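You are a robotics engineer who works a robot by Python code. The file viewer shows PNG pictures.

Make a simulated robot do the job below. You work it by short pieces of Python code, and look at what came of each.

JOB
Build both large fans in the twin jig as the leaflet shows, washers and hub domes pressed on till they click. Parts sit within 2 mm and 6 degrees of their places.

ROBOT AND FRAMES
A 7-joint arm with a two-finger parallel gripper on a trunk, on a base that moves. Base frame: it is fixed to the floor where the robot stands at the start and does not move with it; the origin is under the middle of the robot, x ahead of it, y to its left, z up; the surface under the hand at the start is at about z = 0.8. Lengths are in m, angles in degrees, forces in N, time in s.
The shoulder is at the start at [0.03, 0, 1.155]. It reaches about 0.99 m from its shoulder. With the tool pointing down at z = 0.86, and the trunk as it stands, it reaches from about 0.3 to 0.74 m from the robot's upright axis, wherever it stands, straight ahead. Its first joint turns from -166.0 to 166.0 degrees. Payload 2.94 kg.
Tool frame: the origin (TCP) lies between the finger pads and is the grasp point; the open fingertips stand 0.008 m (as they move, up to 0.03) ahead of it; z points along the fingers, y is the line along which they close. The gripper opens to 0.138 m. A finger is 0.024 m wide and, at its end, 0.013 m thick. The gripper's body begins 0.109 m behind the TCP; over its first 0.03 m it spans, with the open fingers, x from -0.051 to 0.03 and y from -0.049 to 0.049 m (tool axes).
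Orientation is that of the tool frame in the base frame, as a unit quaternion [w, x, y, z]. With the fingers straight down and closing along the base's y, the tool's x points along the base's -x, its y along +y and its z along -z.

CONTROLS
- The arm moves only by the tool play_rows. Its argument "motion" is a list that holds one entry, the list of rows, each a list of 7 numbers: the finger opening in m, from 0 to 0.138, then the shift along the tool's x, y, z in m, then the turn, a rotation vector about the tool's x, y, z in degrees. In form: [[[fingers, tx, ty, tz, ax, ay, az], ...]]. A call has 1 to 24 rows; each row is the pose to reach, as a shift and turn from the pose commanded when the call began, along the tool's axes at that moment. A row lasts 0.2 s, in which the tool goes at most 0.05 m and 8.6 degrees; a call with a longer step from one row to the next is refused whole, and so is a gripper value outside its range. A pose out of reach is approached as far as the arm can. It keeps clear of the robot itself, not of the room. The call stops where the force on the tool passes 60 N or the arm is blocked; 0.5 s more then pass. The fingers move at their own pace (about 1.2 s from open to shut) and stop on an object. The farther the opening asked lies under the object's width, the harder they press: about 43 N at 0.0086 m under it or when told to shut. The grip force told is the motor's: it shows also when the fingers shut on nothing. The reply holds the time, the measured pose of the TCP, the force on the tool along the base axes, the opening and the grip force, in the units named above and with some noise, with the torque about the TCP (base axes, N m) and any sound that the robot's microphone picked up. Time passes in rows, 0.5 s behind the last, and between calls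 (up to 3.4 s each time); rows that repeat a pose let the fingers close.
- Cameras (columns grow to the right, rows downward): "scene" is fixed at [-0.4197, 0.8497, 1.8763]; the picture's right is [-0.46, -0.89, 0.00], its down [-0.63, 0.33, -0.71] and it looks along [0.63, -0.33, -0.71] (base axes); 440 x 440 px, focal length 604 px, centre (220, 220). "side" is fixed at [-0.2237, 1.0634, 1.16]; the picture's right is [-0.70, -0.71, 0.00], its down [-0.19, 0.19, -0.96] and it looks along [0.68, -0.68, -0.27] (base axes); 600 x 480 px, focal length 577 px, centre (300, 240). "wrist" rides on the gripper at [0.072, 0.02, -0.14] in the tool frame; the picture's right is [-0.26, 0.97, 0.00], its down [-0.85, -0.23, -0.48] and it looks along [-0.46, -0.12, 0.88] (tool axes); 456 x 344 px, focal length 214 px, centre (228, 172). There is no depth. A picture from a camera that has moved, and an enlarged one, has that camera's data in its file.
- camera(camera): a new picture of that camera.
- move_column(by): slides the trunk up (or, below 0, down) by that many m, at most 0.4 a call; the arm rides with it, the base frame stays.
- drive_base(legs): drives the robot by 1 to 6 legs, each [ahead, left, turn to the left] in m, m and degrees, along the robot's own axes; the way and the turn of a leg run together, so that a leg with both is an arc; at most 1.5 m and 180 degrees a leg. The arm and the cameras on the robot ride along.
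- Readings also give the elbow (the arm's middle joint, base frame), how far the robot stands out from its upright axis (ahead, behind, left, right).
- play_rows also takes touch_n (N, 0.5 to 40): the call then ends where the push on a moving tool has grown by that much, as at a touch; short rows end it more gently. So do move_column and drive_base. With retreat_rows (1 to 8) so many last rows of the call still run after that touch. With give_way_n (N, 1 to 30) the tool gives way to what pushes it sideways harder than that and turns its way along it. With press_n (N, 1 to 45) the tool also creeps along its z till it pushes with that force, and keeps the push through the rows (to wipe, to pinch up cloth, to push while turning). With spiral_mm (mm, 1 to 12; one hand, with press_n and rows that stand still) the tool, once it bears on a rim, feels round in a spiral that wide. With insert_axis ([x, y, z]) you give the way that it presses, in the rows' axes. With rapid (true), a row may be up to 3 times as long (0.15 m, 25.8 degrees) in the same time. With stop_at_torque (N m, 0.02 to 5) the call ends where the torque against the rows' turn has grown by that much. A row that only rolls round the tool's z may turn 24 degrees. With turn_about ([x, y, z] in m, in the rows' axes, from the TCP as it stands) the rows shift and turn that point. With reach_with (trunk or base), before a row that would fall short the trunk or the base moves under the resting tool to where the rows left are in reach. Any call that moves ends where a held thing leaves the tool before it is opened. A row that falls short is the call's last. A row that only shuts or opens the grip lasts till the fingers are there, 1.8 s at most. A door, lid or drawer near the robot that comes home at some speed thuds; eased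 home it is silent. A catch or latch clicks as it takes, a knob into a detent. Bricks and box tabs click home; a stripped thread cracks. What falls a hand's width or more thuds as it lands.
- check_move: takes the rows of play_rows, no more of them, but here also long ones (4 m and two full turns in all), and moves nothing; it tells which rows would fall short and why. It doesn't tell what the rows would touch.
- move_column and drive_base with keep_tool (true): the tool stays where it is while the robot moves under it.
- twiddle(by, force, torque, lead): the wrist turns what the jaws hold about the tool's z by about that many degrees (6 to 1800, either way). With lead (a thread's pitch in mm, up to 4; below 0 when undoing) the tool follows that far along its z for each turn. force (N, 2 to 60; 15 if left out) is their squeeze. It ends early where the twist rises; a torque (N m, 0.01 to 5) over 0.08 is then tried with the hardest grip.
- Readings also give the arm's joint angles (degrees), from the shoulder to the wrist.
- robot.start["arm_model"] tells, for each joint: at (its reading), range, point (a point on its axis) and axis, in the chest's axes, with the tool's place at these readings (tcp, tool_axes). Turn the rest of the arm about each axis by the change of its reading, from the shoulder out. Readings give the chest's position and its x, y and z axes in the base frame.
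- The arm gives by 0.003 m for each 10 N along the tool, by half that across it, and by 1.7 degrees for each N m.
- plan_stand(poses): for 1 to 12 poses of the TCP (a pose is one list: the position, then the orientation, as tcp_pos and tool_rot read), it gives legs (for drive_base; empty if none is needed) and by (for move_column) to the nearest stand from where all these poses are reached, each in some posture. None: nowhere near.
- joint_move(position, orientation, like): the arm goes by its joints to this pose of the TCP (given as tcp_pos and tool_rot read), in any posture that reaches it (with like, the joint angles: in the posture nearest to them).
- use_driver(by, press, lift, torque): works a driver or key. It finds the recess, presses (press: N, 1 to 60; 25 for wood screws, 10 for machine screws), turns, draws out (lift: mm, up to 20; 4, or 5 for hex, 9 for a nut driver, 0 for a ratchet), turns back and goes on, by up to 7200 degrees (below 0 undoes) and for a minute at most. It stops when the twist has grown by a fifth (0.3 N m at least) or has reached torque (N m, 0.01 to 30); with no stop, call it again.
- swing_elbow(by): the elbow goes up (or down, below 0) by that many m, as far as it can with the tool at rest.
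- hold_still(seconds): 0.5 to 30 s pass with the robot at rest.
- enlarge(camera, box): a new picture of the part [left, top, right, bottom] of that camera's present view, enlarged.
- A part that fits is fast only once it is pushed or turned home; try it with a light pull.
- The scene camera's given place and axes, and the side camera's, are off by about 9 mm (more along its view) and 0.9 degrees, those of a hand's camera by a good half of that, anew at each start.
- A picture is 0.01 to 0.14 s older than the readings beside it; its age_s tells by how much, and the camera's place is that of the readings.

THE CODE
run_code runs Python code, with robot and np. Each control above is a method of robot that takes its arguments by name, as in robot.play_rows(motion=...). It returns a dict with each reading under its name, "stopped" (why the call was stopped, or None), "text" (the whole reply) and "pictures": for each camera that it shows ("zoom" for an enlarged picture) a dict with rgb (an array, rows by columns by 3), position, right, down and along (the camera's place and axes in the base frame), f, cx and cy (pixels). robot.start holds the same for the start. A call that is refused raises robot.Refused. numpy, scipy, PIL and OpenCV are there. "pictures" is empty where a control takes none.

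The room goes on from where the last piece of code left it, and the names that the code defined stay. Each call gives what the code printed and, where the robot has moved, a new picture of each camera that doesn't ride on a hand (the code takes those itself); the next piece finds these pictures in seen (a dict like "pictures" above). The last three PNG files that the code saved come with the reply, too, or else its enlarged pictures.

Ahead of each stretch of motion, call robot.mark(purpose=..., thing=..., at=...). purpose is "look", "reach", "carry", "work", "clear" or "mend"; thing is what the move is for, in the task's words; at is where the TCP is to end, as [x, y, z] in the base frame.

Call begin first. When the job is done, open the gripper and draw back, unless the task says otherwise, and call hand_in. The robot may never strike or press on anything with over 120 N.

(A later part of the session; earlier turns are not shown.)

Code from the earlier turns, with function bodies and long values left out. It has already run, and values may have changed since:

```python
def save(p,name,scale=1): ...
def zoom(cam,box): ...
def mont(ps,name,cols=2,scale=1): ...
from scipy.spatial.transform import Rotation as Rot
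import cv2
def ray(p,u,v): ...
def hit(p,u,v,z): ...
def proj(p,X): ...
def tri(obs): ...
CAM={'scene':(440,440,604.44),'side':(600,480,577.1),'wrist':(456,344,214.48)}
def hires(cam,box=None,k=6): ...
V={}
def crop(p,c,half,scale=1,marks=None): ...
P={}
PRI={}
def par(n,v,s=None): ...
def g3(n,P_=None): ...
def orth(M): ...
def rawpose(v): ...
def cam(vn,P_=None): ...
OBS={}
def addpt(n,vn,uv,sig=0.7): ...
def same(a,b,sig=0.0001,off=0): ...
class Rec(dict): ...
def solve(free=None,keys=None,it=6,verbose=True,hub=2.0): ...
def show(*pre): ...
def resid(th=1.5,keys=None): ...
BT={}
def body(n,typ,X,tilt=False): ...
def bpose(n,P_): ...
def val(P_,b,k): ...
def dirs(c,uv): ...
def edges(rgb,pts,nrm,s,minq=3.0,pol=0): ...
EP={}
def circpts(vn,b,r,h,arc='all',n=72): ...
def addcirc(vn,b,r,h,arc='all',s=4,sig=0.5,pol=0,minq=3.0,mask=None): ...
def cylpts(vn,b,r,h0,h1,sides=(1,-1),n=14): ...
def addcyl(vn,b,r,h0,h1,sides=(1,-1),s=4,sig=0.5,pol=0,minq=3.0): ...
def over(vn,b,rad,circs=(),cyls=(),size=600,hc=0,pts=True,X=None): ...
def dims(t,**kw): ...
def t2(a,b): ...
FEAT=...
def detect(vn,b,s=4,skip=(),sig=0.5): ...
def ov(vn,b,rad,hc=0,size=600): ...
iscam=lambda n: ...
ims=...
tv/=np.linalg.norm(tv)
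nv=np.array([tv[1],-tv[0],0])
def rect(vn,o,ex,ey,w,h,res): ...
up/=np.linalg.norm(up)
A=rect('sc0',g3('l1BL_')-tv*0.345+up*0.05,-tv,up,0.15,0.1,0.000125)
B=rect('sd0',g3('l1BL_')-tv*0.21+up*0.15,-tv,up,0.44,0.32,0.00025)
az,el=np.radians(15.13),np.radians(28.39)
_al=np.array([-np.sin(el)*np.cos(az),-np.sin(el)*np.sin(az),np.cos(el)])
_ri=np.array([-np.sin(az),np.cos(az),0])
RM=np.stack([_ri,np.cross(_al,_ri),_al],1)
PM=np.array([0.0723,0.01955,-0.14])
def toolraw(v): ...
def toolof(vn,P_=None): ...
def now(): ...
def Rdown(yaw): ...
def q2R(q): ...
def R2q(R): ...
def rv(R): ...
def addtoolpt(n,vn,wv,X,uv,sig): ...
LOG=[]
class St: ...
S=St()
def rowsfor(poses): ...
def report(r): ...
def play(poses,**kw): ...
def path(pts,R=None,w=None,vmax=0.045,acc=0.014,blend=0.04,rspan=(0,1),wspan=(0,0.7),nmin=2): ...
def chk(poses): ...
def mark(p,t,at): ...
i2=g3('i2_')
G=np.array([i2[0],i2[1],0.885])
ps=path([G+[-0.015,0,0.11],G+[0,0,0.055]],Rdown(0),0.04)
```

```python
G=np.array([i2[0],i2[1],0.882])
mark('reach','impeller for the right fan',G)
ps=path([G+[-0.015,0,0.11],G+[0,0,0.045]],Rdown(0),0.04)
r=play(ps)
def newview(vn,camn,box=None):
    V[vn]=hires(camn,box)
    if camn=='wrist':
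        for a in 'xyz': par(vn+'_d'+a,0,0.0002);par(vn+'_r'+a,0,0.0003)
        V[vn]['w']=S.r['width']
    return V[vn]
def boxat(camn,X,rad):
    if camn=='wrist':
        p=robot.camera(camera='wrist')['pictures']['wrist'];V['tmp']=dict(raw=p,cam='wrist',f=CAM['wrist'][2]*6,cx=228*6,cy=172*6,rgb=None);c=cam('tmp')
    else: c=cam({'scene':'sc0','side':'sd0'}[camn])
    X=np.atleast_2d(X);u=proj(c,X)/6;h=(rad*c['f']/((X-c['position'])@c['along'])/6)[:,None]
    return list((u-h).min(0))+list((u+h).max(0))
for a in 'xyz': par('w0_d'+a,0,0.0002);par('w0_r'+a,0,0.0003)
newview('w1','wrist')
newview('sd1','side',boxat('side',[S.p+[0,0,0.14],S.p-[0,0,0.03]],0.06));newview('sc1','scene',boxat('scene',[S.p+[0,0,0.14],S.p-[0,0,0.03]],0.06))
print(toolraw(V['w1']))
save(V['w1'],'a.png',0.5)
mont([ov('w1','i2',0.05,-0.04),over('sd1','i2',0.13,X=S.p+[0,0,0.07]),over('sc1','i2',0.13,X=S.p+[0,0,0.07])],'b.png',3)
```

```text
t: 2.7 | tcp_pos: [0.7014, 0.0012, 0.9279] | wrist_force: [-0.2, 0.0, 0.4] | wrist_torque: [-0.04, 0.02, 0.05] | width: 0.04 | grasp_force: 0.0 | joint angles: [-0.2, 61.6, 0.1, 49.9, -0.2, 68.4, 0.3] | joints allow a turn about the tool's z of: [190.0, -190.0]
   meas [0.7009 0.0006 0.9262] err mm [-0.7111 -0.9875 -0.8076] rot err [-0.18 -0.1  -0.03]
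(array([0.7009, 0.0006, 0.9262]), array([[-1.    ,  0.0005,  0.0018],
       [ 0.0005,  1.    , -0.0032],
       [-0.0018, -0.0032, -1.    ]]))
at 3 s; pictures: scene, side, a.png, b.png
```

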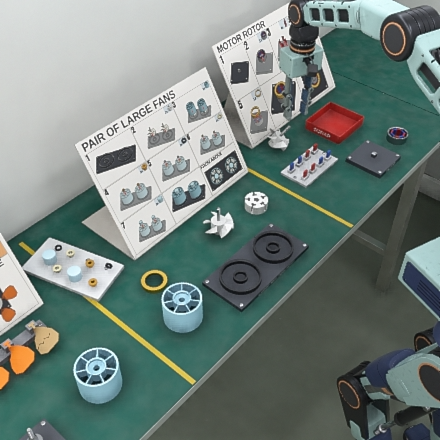

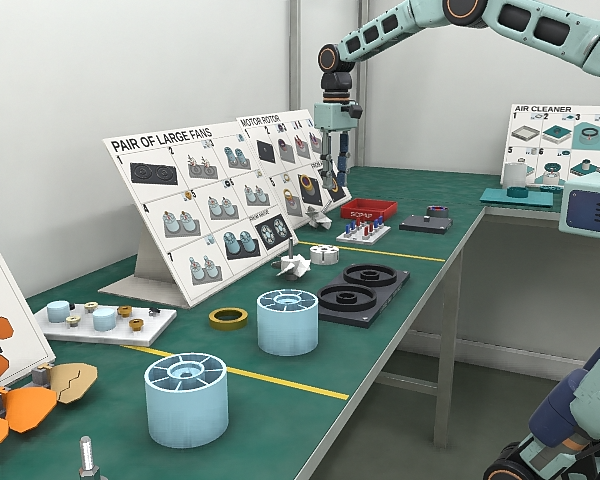

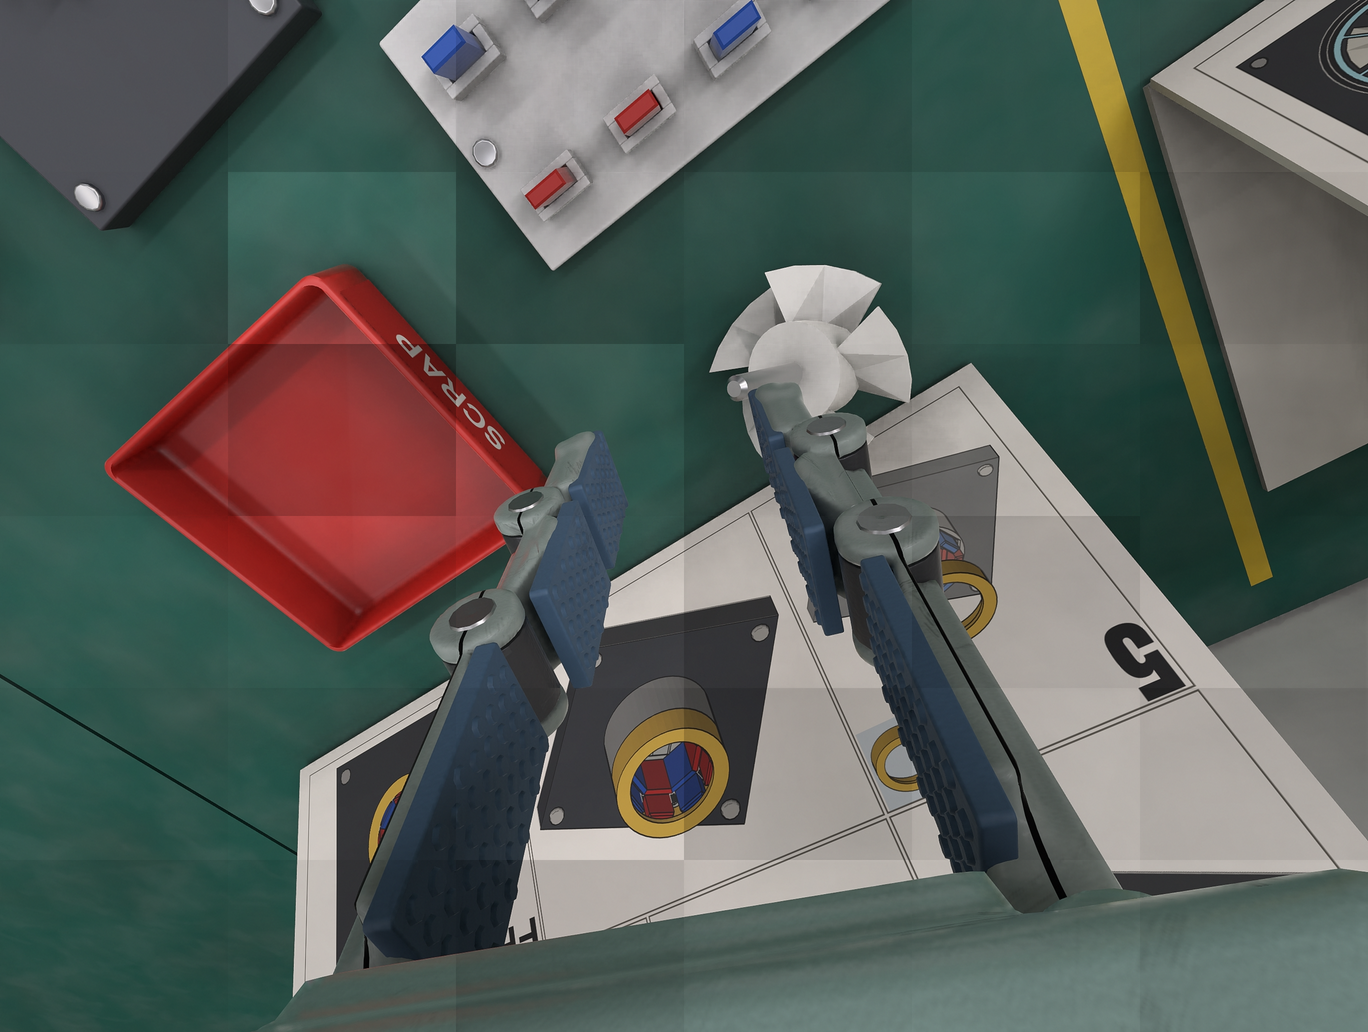

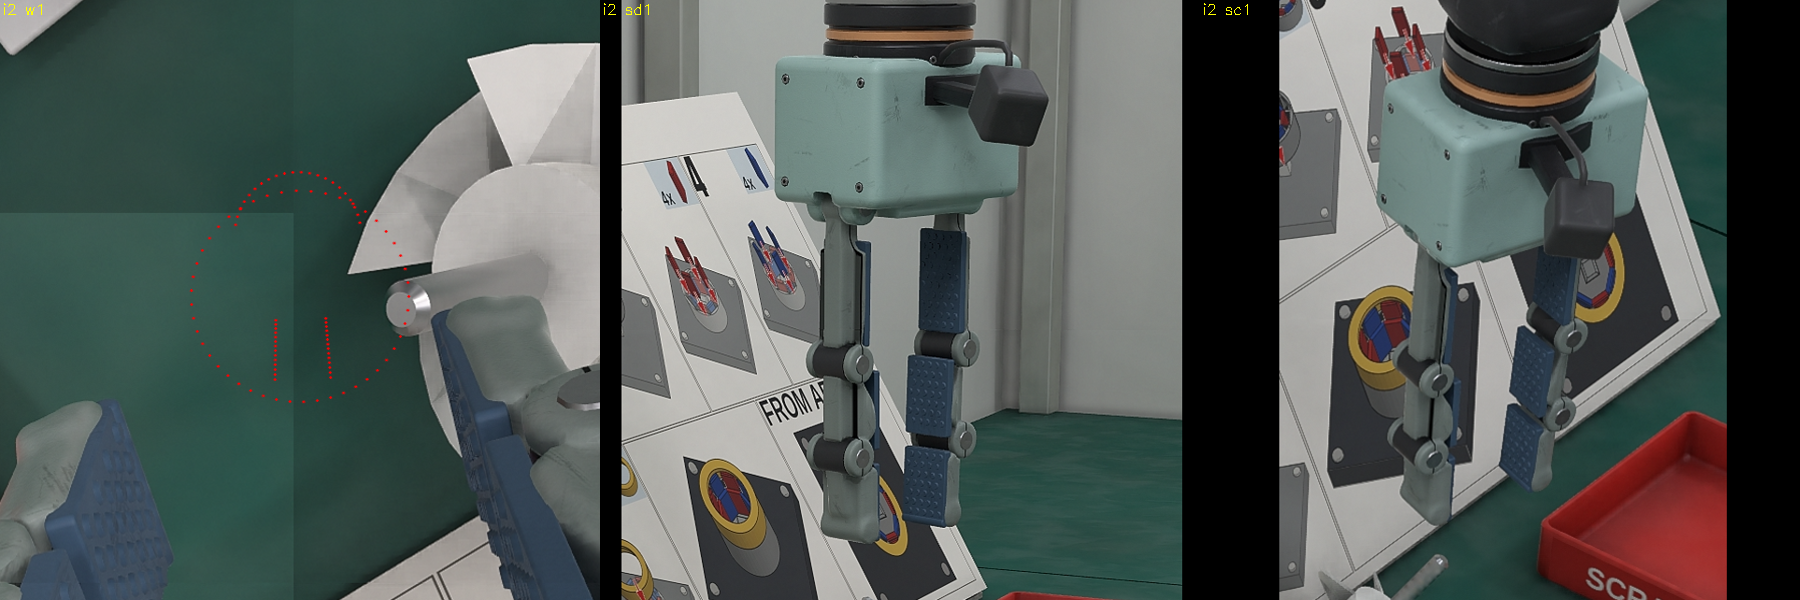

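```python
X0=np.array([0.70,0.04,0.83])
newview('sd2','side',boxat('side',[X0],0.06));newview('sc2','scene',boxat('scene',[X0],0.06))
mont([over('w1','i2',0.06,X=X0,pts=False),over('sd2','i2',0.06,X=X0),over('sc2','i2',0.06,X=X0)],'a.png',3)
ps=[zoom('scene',[20,220,130,330]),zoom('side',[30,270,180,370])]
mont(ps,'b.png',2,1.5)
print(r['text'])
```

```text
t: 2.7
tcp_pos: [0.7014, 0.0012, 0.9279]
tool_rot: [0.002, 0.0, 1.0, -0.001]
wrist_force: [-0.2, 0.0, 0.4]
wrist_torque: [-0.04, 0.02, 0.05]
width: 0.04
grasp_force: 0.0
joint angles: [-0.2, 61.6, 0.1, 49.9, -0.2, 68.4, 0.3]
elbow: [0.3631, 0.0024, 1.2933]
joints allow a turn about the tool's z of: [190.0, -190.0]
trunk travel left (down, up): [-0.375, 0.079]
robot x, y, heading: [-0.001, 0.0004, 0.1]
stands out: [0.752, 0.283, 0.286, 0.283]
chest position: [-0.0, -0.0002, 1.1535]
chest axes: [[1.0, 0.0, -0.0001], [0.0, 1.0, 0.0], [0.0001, 0.0, 1.0]]
at 3 s; pictures: a.png, b.png
```

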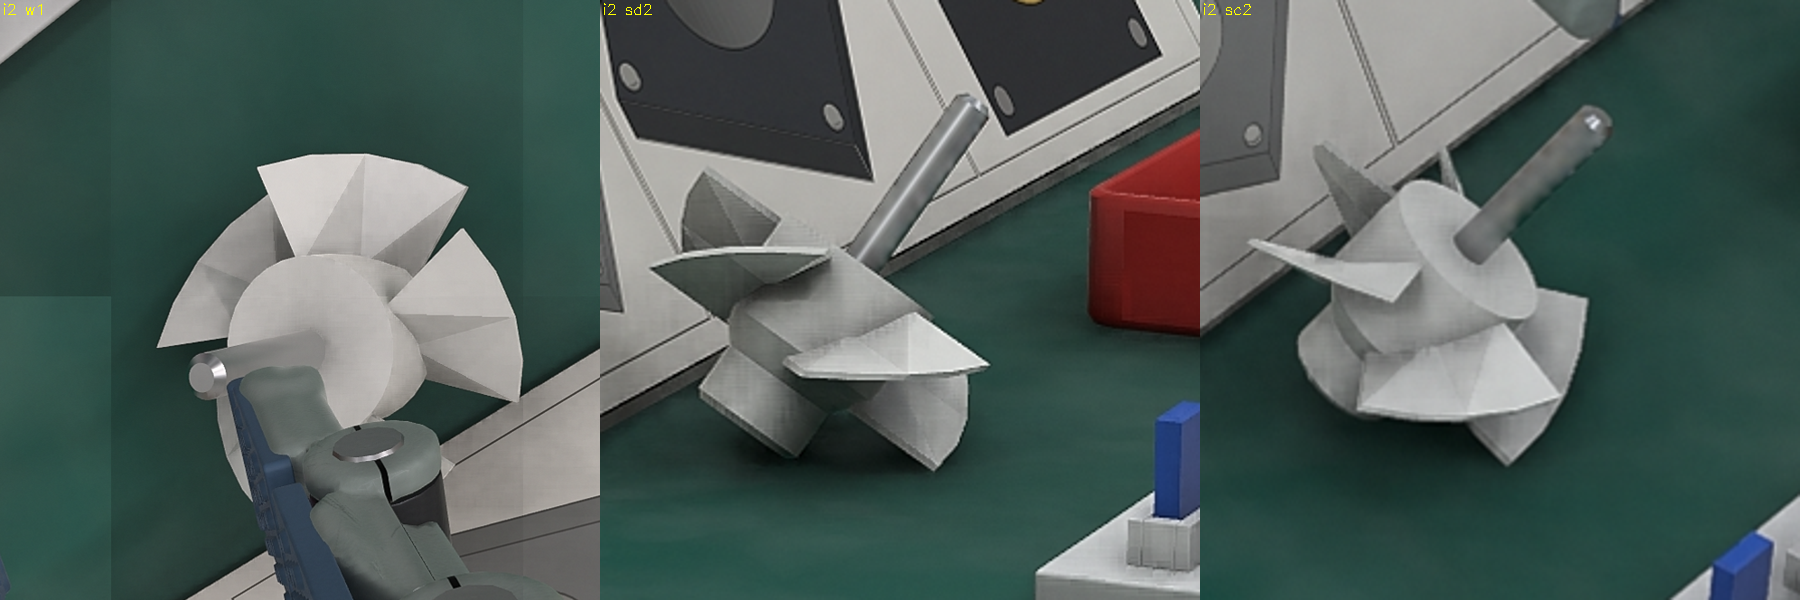

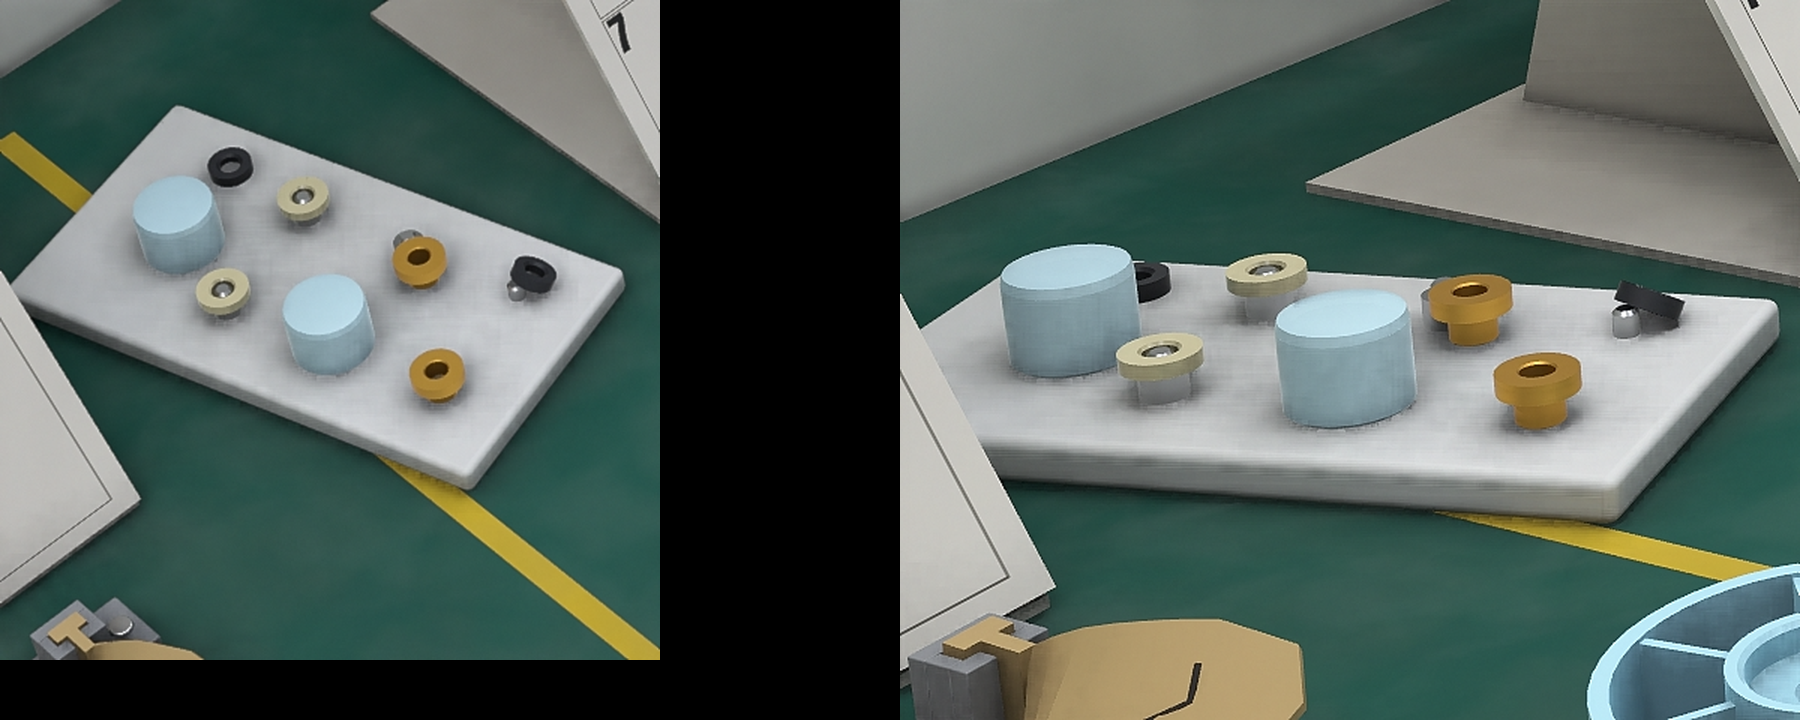

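```python
def pickview(items,name,cols=9,half=25,sc_=4):
    ims=[];out=[]
    for n,vn,uv in items:
        uv=(int(round(uv[0])),int(round(uv[1])));out.append((n,vn,uv))
        a=crop(V[vn],uv,half,sc_,[uv]).copy();cv2.putText(a,n+' '+vn,(2,14),0,0.5,(255,255,0),1);ims.append(a)
    mont(ims,name,cols);return out
items=[(n,'w1',proj(cam('w1'),g3(n+'_'))) for n in('rC','m2','l2L','l2R')]
items+=[('m3','w1',(1106,541)),('m3','w0',(1474,1036)),('t5','w1',(2506,1172)),('t5','w0',(2186,1313)),('t6','w1',(2546,1154)),('t6','w0',(2207,1303)),('l1BR','w1',(2302,157)),('l1BR','sc0',(1492,1026)),('l1BR','sd0',(1792,1448))]
p0,R0=toolof('w0')
SCR={}
for n,a,b in [('s1',(1084,66),(1234,48)),('s2',(1112,85),(1288,43)),('s3',(1077,108),(1230,114)),('s4',(1105,127),(1284,111))]:
    o,d=ray(cam('sd0'),2*b[0],2*b[1]);q=R0.T@(o-p0);e=R0.T@d;SCR[n]=q+e*(0.05-q[1])/e[1];print(SCR[n])
    for vn,wv in(('sd0','w0'),('sc0','w0'),('sd1','w1'),('sc1','w1')):
        p,R=toolof(wv);items.append((n,vn,proj(cam(vn),p+R@SCR[n])))
IT=pickview(items,'a.png')
```

```text
[-0.0195  0.05   -0.1645]
[ 0.0228  0.05   -0.1648]
[-0.0201  0.05   -0.1225]
[ 0.0228  0.05   -0.1225]
at 3 s; pictures: a.png
```

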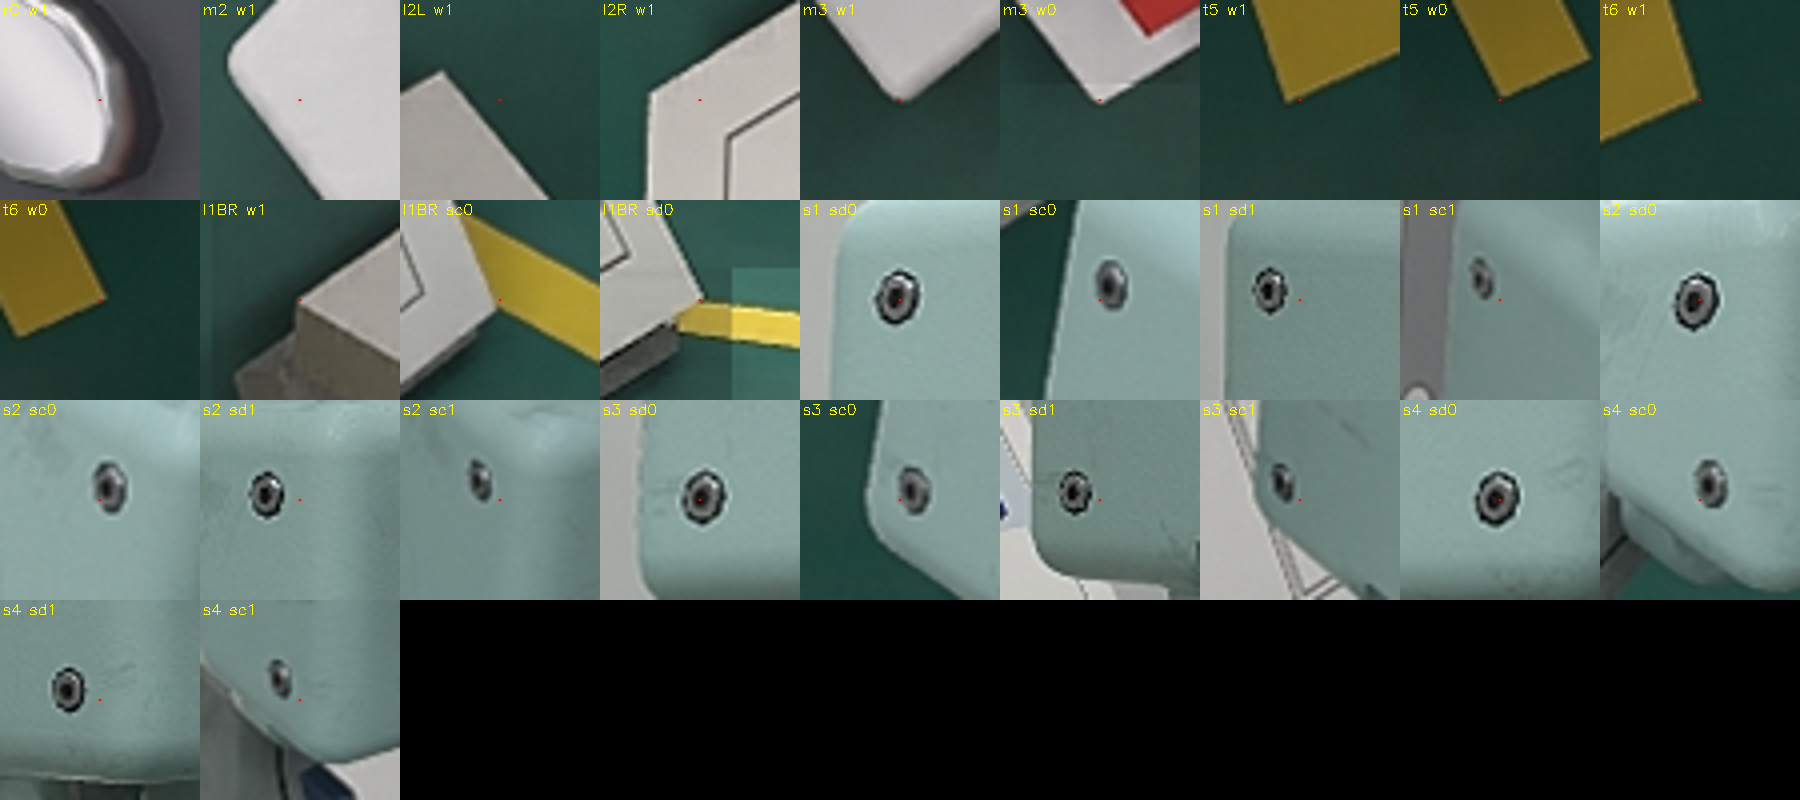

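```python
offs=[(-70,-22),(-82,-37),(-57,-28),(-50,-6),(0,8),(0,6),(-13,2),(4,-2),(-1,-2),(7,-1),(-1,2),(-1,3),(3,-3),
(-3,-3),(11,-15),(-30,-9),(-18,-21),(-3,1),(10,-12),(-33,-5),(-19,-19),(3,-3),(14,-9),(-25,-7),(-17,-17),(-3,-1),(12,-16),(-31,-10),(-19,-21)]
WV={'sd0':'w0','sc0':'w0','sd1':'w1','sc1':'w1'}
def takepicks(IT,offs,sig=0.7):
    new={}
    for (n,vn,uv),o in zip(IT,offs):
        if o is None: continue
        uv=np.array(uv)+np.array(o)/4
        if n in SCR:
            if n+'_x' not in P:
                for a,x in zip('xyz',SCR[n]): par(n+'_'+a,x,0.01)
            addtoolpt(n,vn,WV[vn],n,uv,0.5)
        else:
            addpt(n,vn,uv,sig)
            if n+'_x' not in P: new.setdefault(n,[]).append((cam(vn),*uv))
    for n,o in new.items():
        X,e=tri(o)
        for a,x in zip('xyz',X): par(n+'_'+a,x,0.1)
takepicks(IT,offs)
addpt('rC','w1',np.array(IT[0][2])+np.array(offs[0])/4,2)
same('m3_z','m1_z');same('t5_z','t1_z');same('t6_z','t1_z');same('l1BR_z','l1BL_z')
for s_ in('s2','s3','s4'): same(s_+'_y','s1_y')
same('s1_x','s3_x');same('s2_x','s4_x');same('s1_z','s2_z');same('s3_z','s4_z')
for vn in('w0','w1'):
    for a in 'xyz': PRI[vn+'_d'+a]=(0,0.0007);PRI[vn+'_r'+a]=(0,0.002)
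solve(hub=0);solve()
show('wrist','w0','w1','s1_','s4_','i2_','ZT','H.ro');resid(1.2);print(np.linalg.norm(g3('nL_')-g3('nR_')))
def uvof(vn,X,rad,px,size=600):
    c=cam0[vn];u=proj(c,X);half=max(20,int(rad*c['f']/((X-c['position'])@c['along'])));return (int(u[0]-half)+px[0]*2*half/size,int(u[1]-half)+px[1]*2*half/size)
mont([over('w1','i2',0.06,X=X0,pts=False),over('sd2','i2',0.06,X=X0),over('sc2','i2',0.06,X=X0)],'a.png',3)
cam0={vn:cam(vn) for vn in('w1','sd2','sc2')}
```

```text
rms 0.4990095589472569 n 157 step 3.4492286406290443e-07
rms 0.37578122874840275 n 157 step 7.346592552699649e-07
wrist_dx=-1.38(0.62)  wrist_rx=-17.95(1.62)  wrist_dy=0.34(0.54)  wrist_ry=6.74(1.95)  wrist_dz=5.43(0.73)  wrist_rz=5.24(2.32)  wrist_f=-0.03(0.48)
w0_dx=-0.77(0.58)  w0_rx=-0.52(1.33)  w0_dy=-0.53(0.57)  w0_ry=-0.80(1.24)  w0_dz=-0.43(0.55)  w0_rz=-0.12(1.38)
w1_dx=0.71(0.59)  w1_rx=1.06(1.34)  w1_dy=0.61(0.58)  w1_ry=0.16(1.28)  w1_dz=0.50(0.55)  w1_rz=0.15(1.39)
s1_x=-20.93(0.63)  s1_y=47.80(0.65)  s1_z=-164.53(0.71)
s4_x=21.16(0.62)  s4_y=47.78(0.65)  s4_z=-122.50(0.67)
i2_x=700.11(0.87)  i2_y=-0.12(0.82)  i2_z=878.73(0.98)
ZT=798.64(1.09)
H.ro=42.05(0.11)
0.12006810118661834
at 3 s; pictures: a.png
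```

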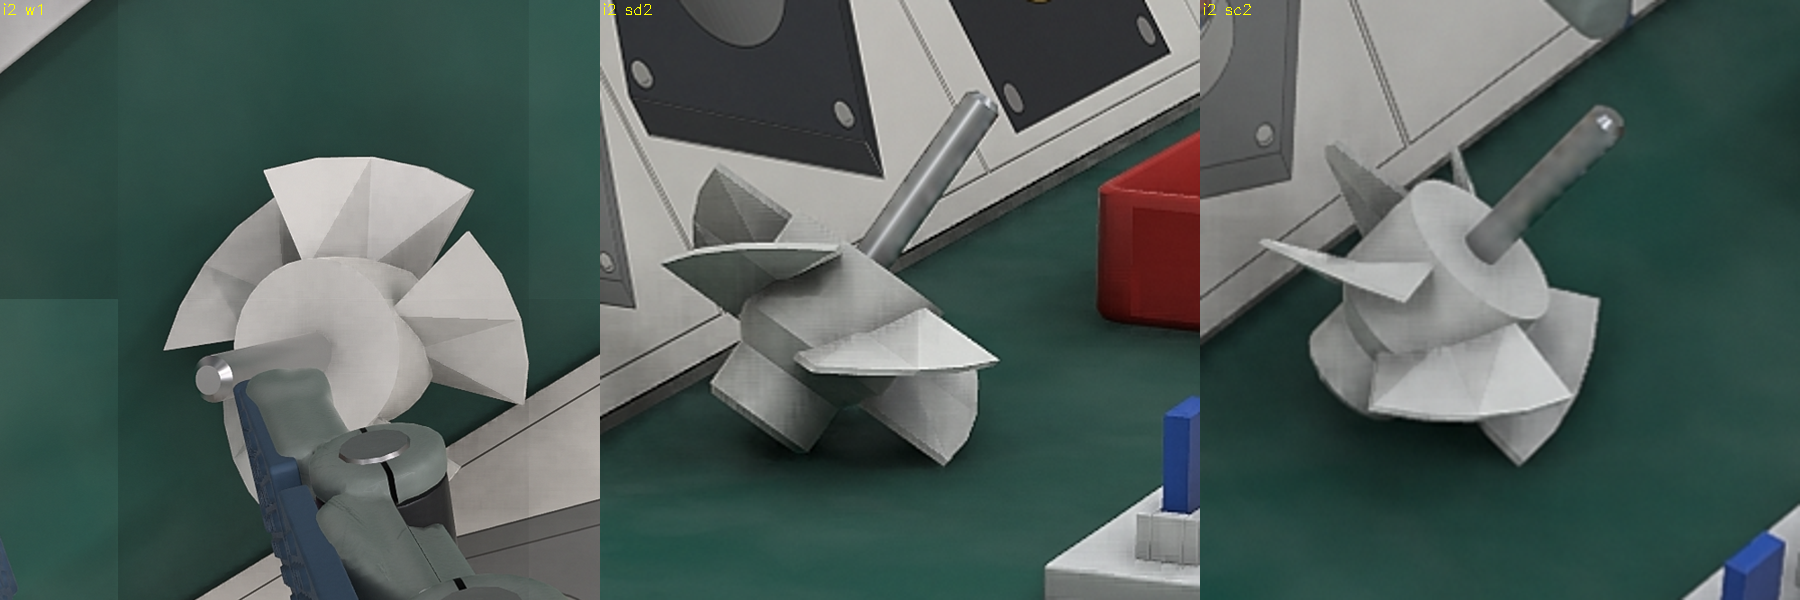

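```python
def tri3(d): return tri([(cam0[vn],*uvof(vn,X0,0.06,px)) for vn,px in d.items()])
tip,e=tri3({'w1':(209,380),'sd2':(385,97),'sc2':(411,118)});print(tip,e)
hub,e=tri3({'w1':(316,344),'sc2':(280,250)});print(hub,e)
bt,e=tri3({'w1':(264,170),'sd2':(398,359),'sc2':(371,398)});print(bt,e)
ax=(tip-hub)/np.linalg.norm(tip-hub);print(ax,np.linalg.norm(tip-hub))
def settilt(b,ax):
    k=np.cross([0,0,1],ax);k*=np.arccos(ax[2])/max(np.linalg.norm(k),1e-9);par(b+'_tx',k[0],0.2);par(b+'_ty',k[1],0.2)
body('i2b','I',tip,True);settilt('i2b',ax)
for s in (5,3,2):
    detect('w1','i2b',s,skip=[('rf','hb')]);detect('sc2','i2b',s);detect('sd2','i2b',s)
    addcyl('sd2','i2b','rf',-0.078,-0.070,s=s)
    solve(free=lambda n:n.startswith('i2b'))
show('i2b');o,Rb=bpose('i2b',P);ax=Rb[:,2];print(ax,np.degrees(np.arccos(ax[2])),np.degrees(np.arctan2(ax[1],ax[0])));print('blade tip in body',Rb.T@(bt-o))
mont([ov(v,'i2b',0.05,-0.04) for v in('w1','sd2','sc2')],'a.png',3)
```

```text
[0.6977 0.0187 0.8689] [0.00016419083024138198, 0.00036810549893792887, 0.0002999077081700849]
[0.7071 0.0407 0.8382] [0.0003027379353661188, 0.0003027379353659556]
[0.6753 0.0386 0.8223] [7.245568049569217e-05, 0.00017648466440789995, 0.00022150100775554716]
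[-0.2413 -0.5672  0.7874] 0.03887299107150938
rms 2.1858132203264304 n 5 step 0.0017823416993035489
rms 1.7333006993780629 n 5 step 0.0005973852371197422
rms 1.4107161326711606 n 5 step 0.0002408651461818444
i2b_x=697.89(0.05)  i2b_y=17.97(0.10)  i2b_z=868.79(0.07)  i2b_tx=591.52(2.77)  i2b_ty=-284.00(1.80)
[-0.2641 -0.55    0.7923] 37.59556759392092 -115.64664274877947
blade tip in body [-0.0357 -0.0066 -0.0422]
at 3 s; pictures: a.png
```

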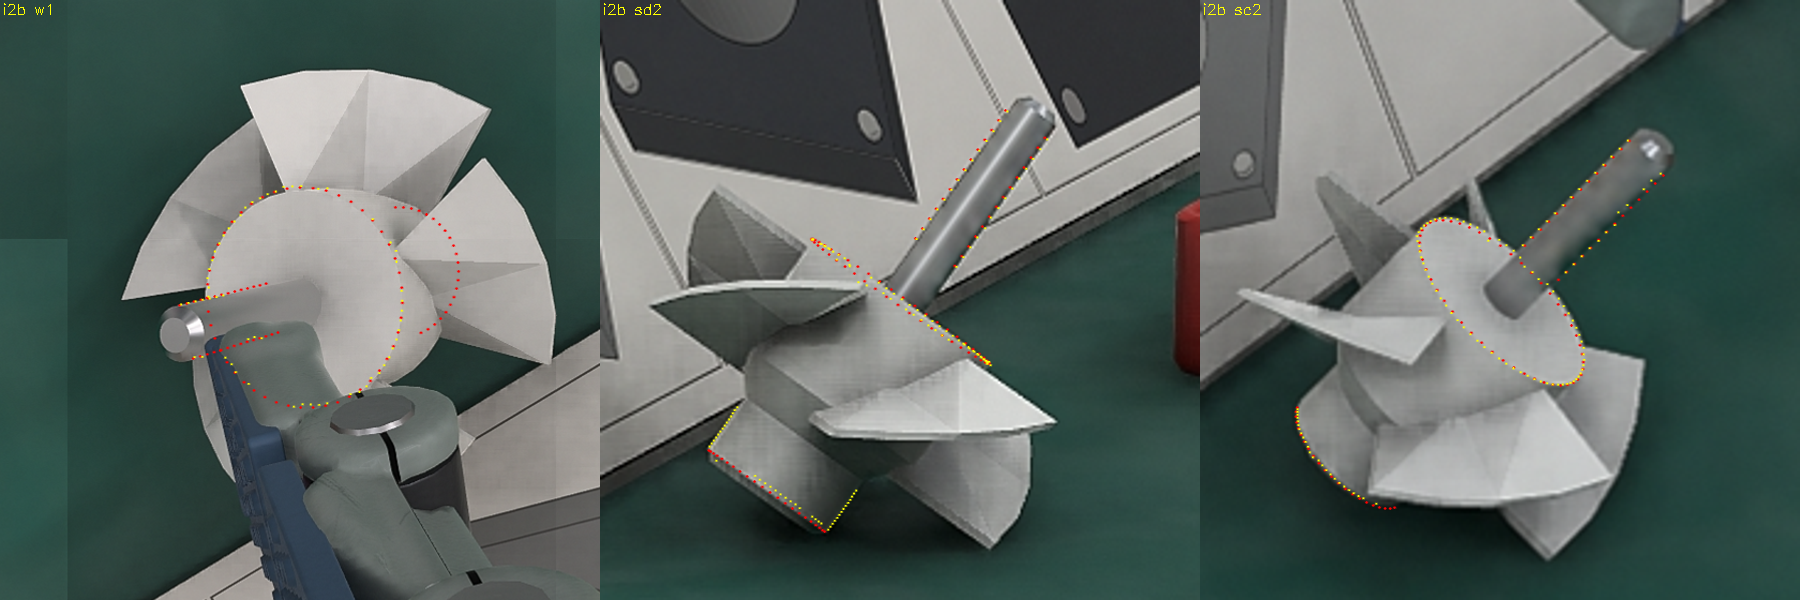

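```python
def drop(b,vn=None):
    for k in [k for k in OBS if k[1]==b and (vn is None or k[-1]==vn)]: OBS.pop(k);EP.pop(k,None)
drop('i2b');body('i2b','I',tip,True);settilt('i2b',(tip-hub)/np.linalg.norm(tip-hub))
for vn,px in {'w1':(209,380),'sd2':(385,97),'sc2':(411,118)}.items(): addpt('i2b',vn,uvof(vn,X0,0.06,px),0.7)
for s in (5,3,2):
    detect('w1','i2b',s,skip=[('rf','hb')]);detect('sc2','i2b',s);detect('sd2','i2b',s,skip=[('rf','hb'),('rh','hh')])
    addcyl('sd2','i2b','rf',-0.078,-0.070,s=s)
    solve(free=lambda n:n.startswith('i2b'),it=15)
show('i2b');o,Rb=bpose('i2b',P);ax=Rb[:,2];print(ax,np.degrees(np.arccos(ax[2])),np.degrees(np.arctan2(ax[1],ax[0])));q=Rb.T@(bt-o);print('blade tip in body',q,np.degrees(np.arctan2(q[1],q[0])))
mont([ov(v,'i2b',0.05,-0.04) for v in('w1','sd2','sc2')],'a.png',3)
for yaw in (0,-25,25):
    Rg=Rb@Rdown(yaw);G=o+ax*0.003
    print(yaw,Rg.T,chk([(G+ax*0.045,Rg,0.04),(G,Rg,0.04)]))
```

```text
rms 1.6578680812471362 n 5 step 0.0006139264446007274
rms 1.355342255359057 n 5 step 2.235600106765926e-06
rms 1.2541445505055167 n 5 step 1.6912819782016737e-06
i2b_x=697.12(0.06)  i2b_y=18.71(0.09)  i2b_z=869.61(0.10)  i2b_tx=581.40(2.61)  i2b_ty=-286.67(2.00)
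[-0.267  -0.5415  0.7972] 37.14112104072094 -116.24594854352704
blade tip in body [-0.0352 -0.0073 -0.0427] -168.33997189576746
0 [[-0.9603  0.0805 -0.267 ]
 [-0.0805  0.8368  0.5415]
 [ 0.267   0.5415 -0.7972]] every row is in reach
-25 [[-0.9044  0.4266 -0.0131]
 [ 0.3329  0.7244  0.6036]
 [ 0.267   0.5415 -0.7972]] every row is in reach
25 [[-0.8364 -0.2807 -0.4709]
 [-0.4788  0.7924  0.378 ]
 [ 0.267   0.5415 -0.7972]] every row is in reach
at 3 s; pictures: scene, side, a.png
```

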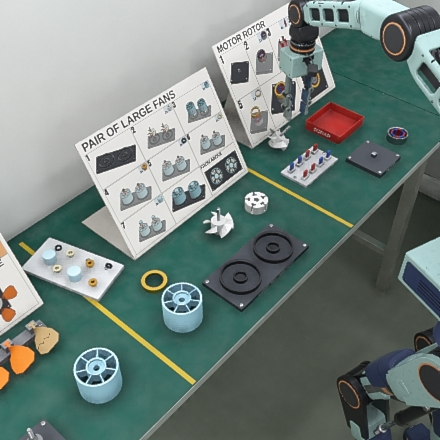

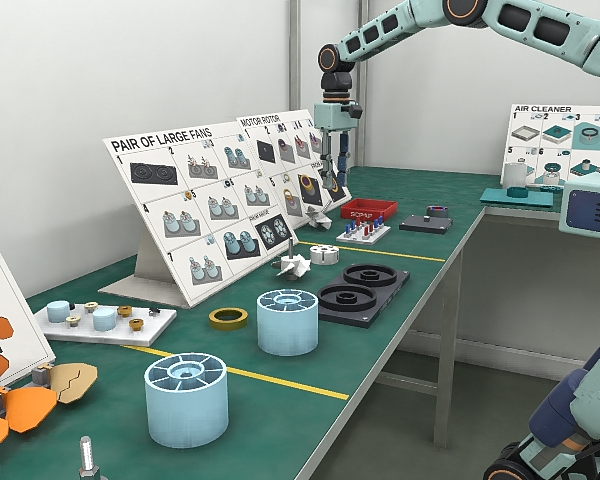

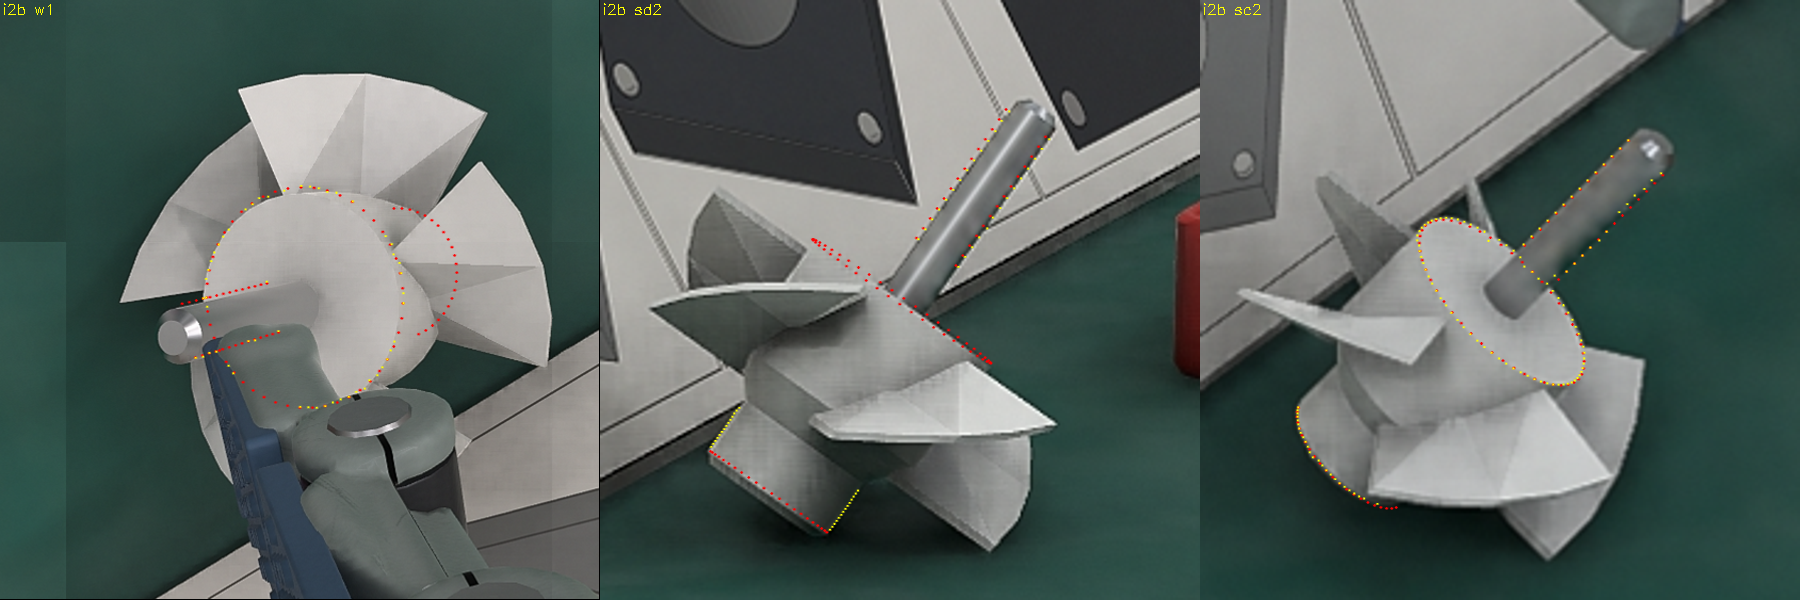

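```python
newview('sd3','side',boxat('side',[X0],0.06));newview('sc3','scene',boxat('scene',[X0],0.06));newview('w2','wrist')
print(toolraw(V['w2']),toolraw(V['w1']))
show('I.');resid(1,[k for k in OBS if k[1]=='i2b'])
a=[over(v,'i2b',0.05,X=X0,pts=False) for v in('w1','sd2','sc2')]
for n in 'xyz': P['w2_d'+n]=P['w1_d'+n];P['w2_r'+n]=P['w1_r'+n]
b=[over(v,'i2b',0.05,X=X0,pts=False) for v in('w2','sd3','sc3')]
mont(b+[np.clip(128+(x.astype(int)-y)*2,0,255) for x,y in zip(a,b)],'a.png',3)
mont([np.clip(128+(V['w1']['rgb'].astype(int)-V['w2']['rgb'])*2,0,255)],'b.png',1,0.4)
```

```text
(array([0.7009, 0.0006, 0.9262]), array([[-1.    ,  0.0005,  0.0018],
       [ 0.0005,  1.    , -0.0032],
       [-0.0018, -0.0032, -1.    ]])) (array([0.7009, 0.0006, 0.9262]), array([[-1.    ,  0.0005,  0.0018],
       [ 0.0005,  1.    , -0.0032],
       [-0.0018, -0.0032, -1.    ]]))
I.rs=3.99(0.03)  I.rh=18.04(0.06)  I.hh=-40.00(0.24)  I.rf=11.99(0.19)  I.hb=-78.62(0.31)
('pt', 'i2b', 'w1') 2 [-0.5 -4.5]
('pt', 'i2b', 'sd2') 2 [ 0.2 -2.1]
('pt', 'i2b', 'sc2') 2 [ 2.  -1.2]
('c', 'i2b', 'rh', 'hh', 'w1') 44 (0.22, 1.58)
('y', 'i2b', 'rs', (-0.03, -0.004), 'w1') 9 (1.12, 1.15)
('y', 'i2b', 'rs', (-0.03, -0.004), 'sd2') 28 (0.23, 2.48)
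at 3 s; pictures: a.png, b.png
```

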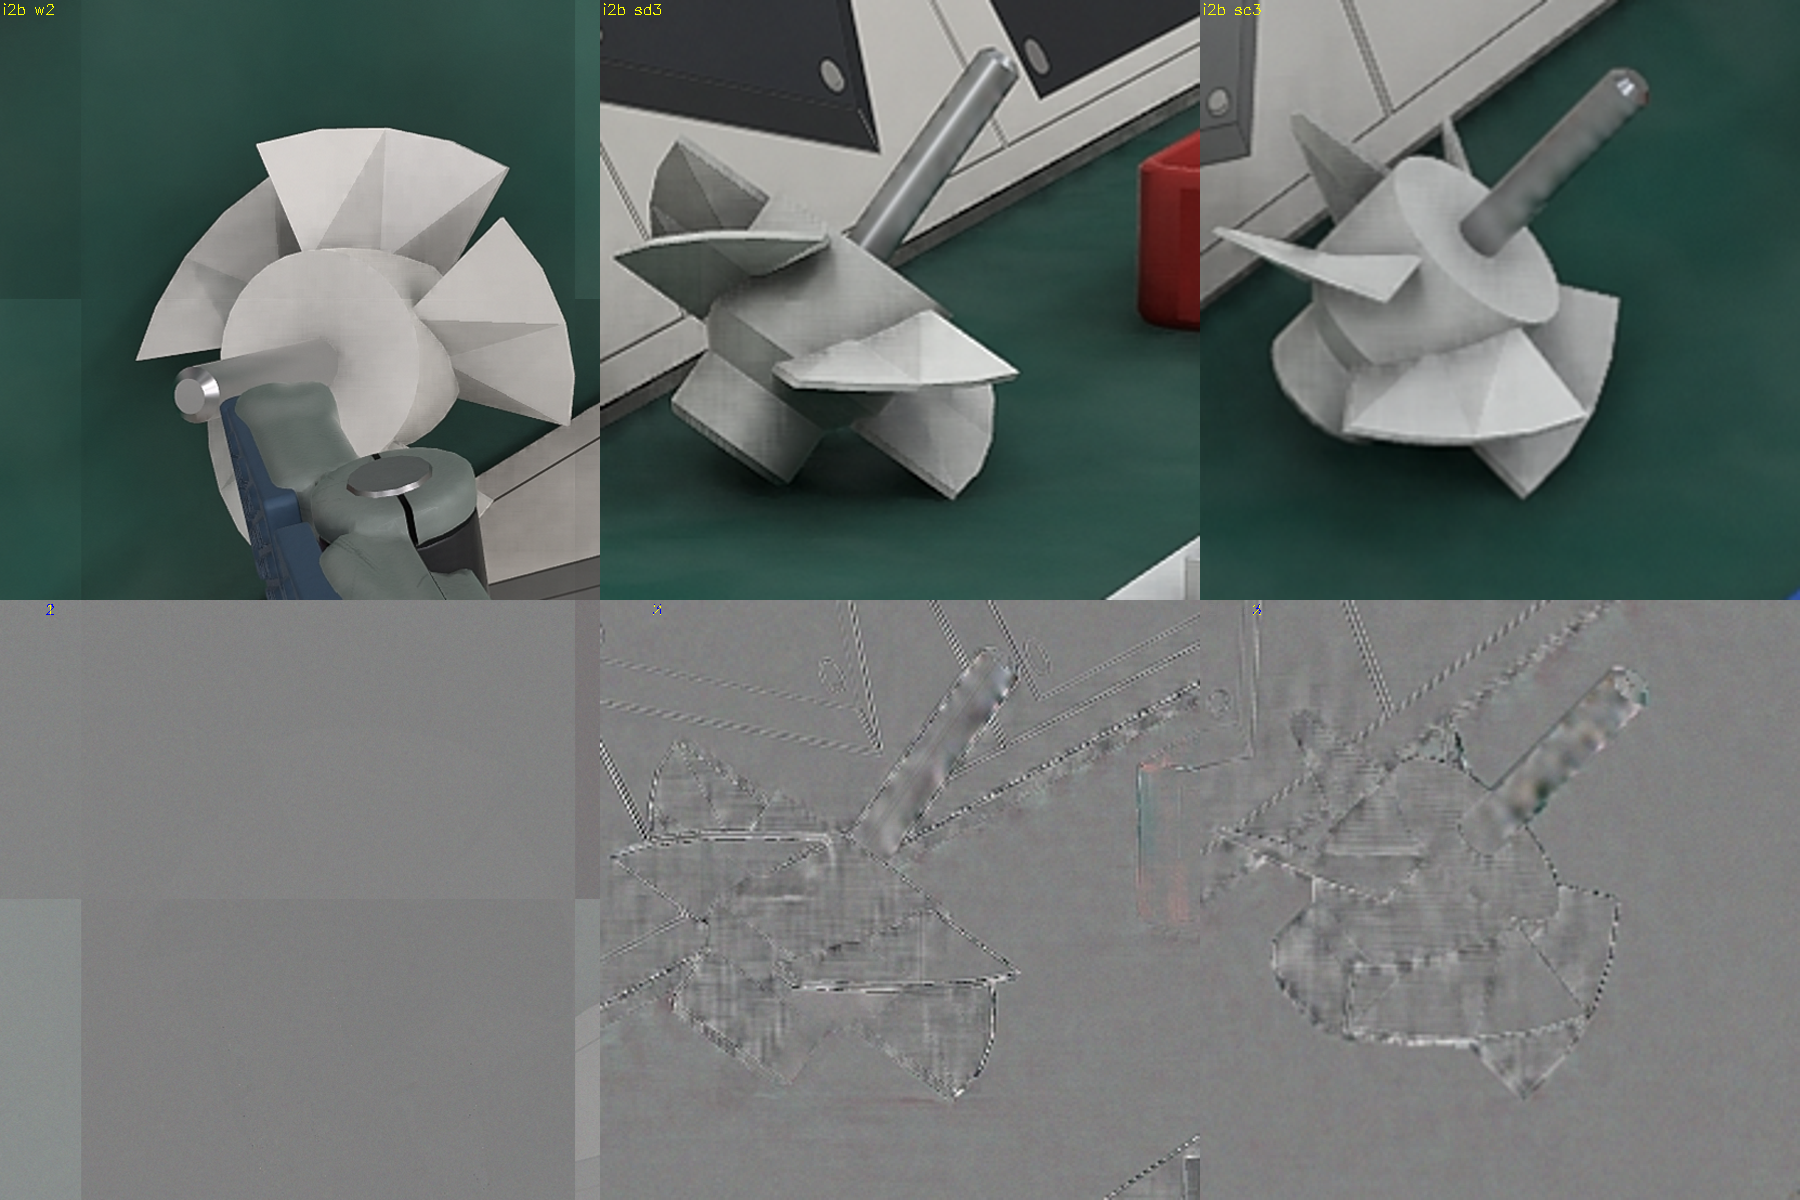

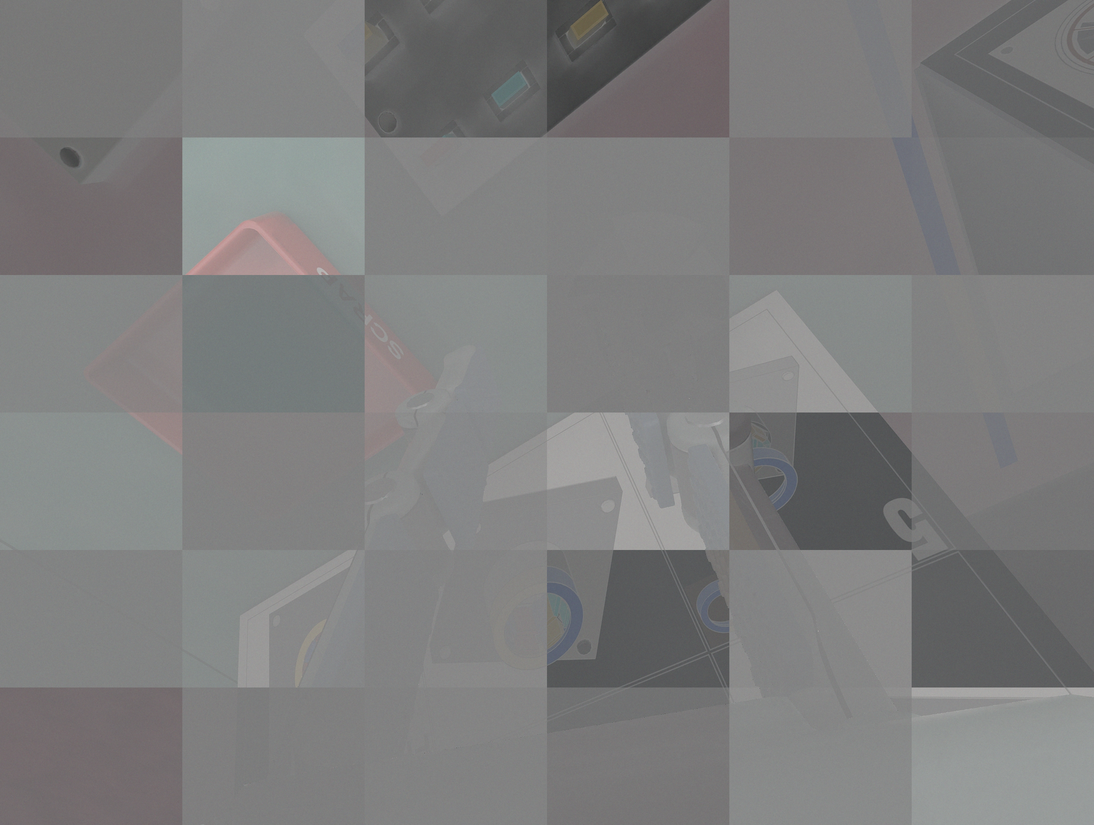

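```python
def still(t=0.5):
    r=robot.hold_still(seconds=t);report(r);S.r=r;return r
def newview(vn,camn,box=None):
    V[vn]=hires(camn,box)
    if camn=='wrist':
        for a in 'xyz': par(vn+'_d'+a,0,0.0007);par(vn+'_r'+a,0,0.002)
        V[vn]['w']=S.r['width']
    return V[vn]
still(1.0)
newview('sd3','side',boxat('side',[X0,S.p+[0,0,0.13]],0.06));newview('sc3','scene',boxat('scene',[X0,S.p+[0,0,0.13]],0.06));newview('w2','wrist')
def cr(v,ref): 
    c=cam(ref);return crop(V[v],proj(c,X0),int(0.05*c['f']/((X0-c['position'])@c['along'])),1)
a=[cv2.resize(cr(v,v),(600,600)) for v in('w1','sd2','sc2')];b=[cv2.resize(cr(v,u),(600,600)) for v,u in zip(('w2','sd3','sc3'),('w1','sd2','sc2'))]
mont(b+[np.clip(128+(x.astype(int)-y)*2,0,255) for x,y in zip(a,b)],'a.png',3)
mont([np.clip(128+(V['w1']['rgb'].astype(int)-V['w2']['rgb'])*2,0,255)],'b.png',1,0.4)
```

```text
t: 3.8 | tcp_pos: [0.7013, 0.0012, 0.9282] | wrist_force: [0.0, 0.5, -0.1] | mean force: [-0.12, -0.07, 0.14] | wrist_torque: [-0.01, 0.03, 0.01] | width: 0.04 | grasp_force: 0.1 | joint angles: [-0.2, 61.5, 0.1, 50.0, -0.2, 68.3, 0.3]
   meas [0.7008 0.0006 0.9265] err mm [-0.8043 -0.9853 -0.4525] rot err [-0.19 -0.14 -0.02]
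at 4 s; pictures: scene, side, a.png, b.png
```

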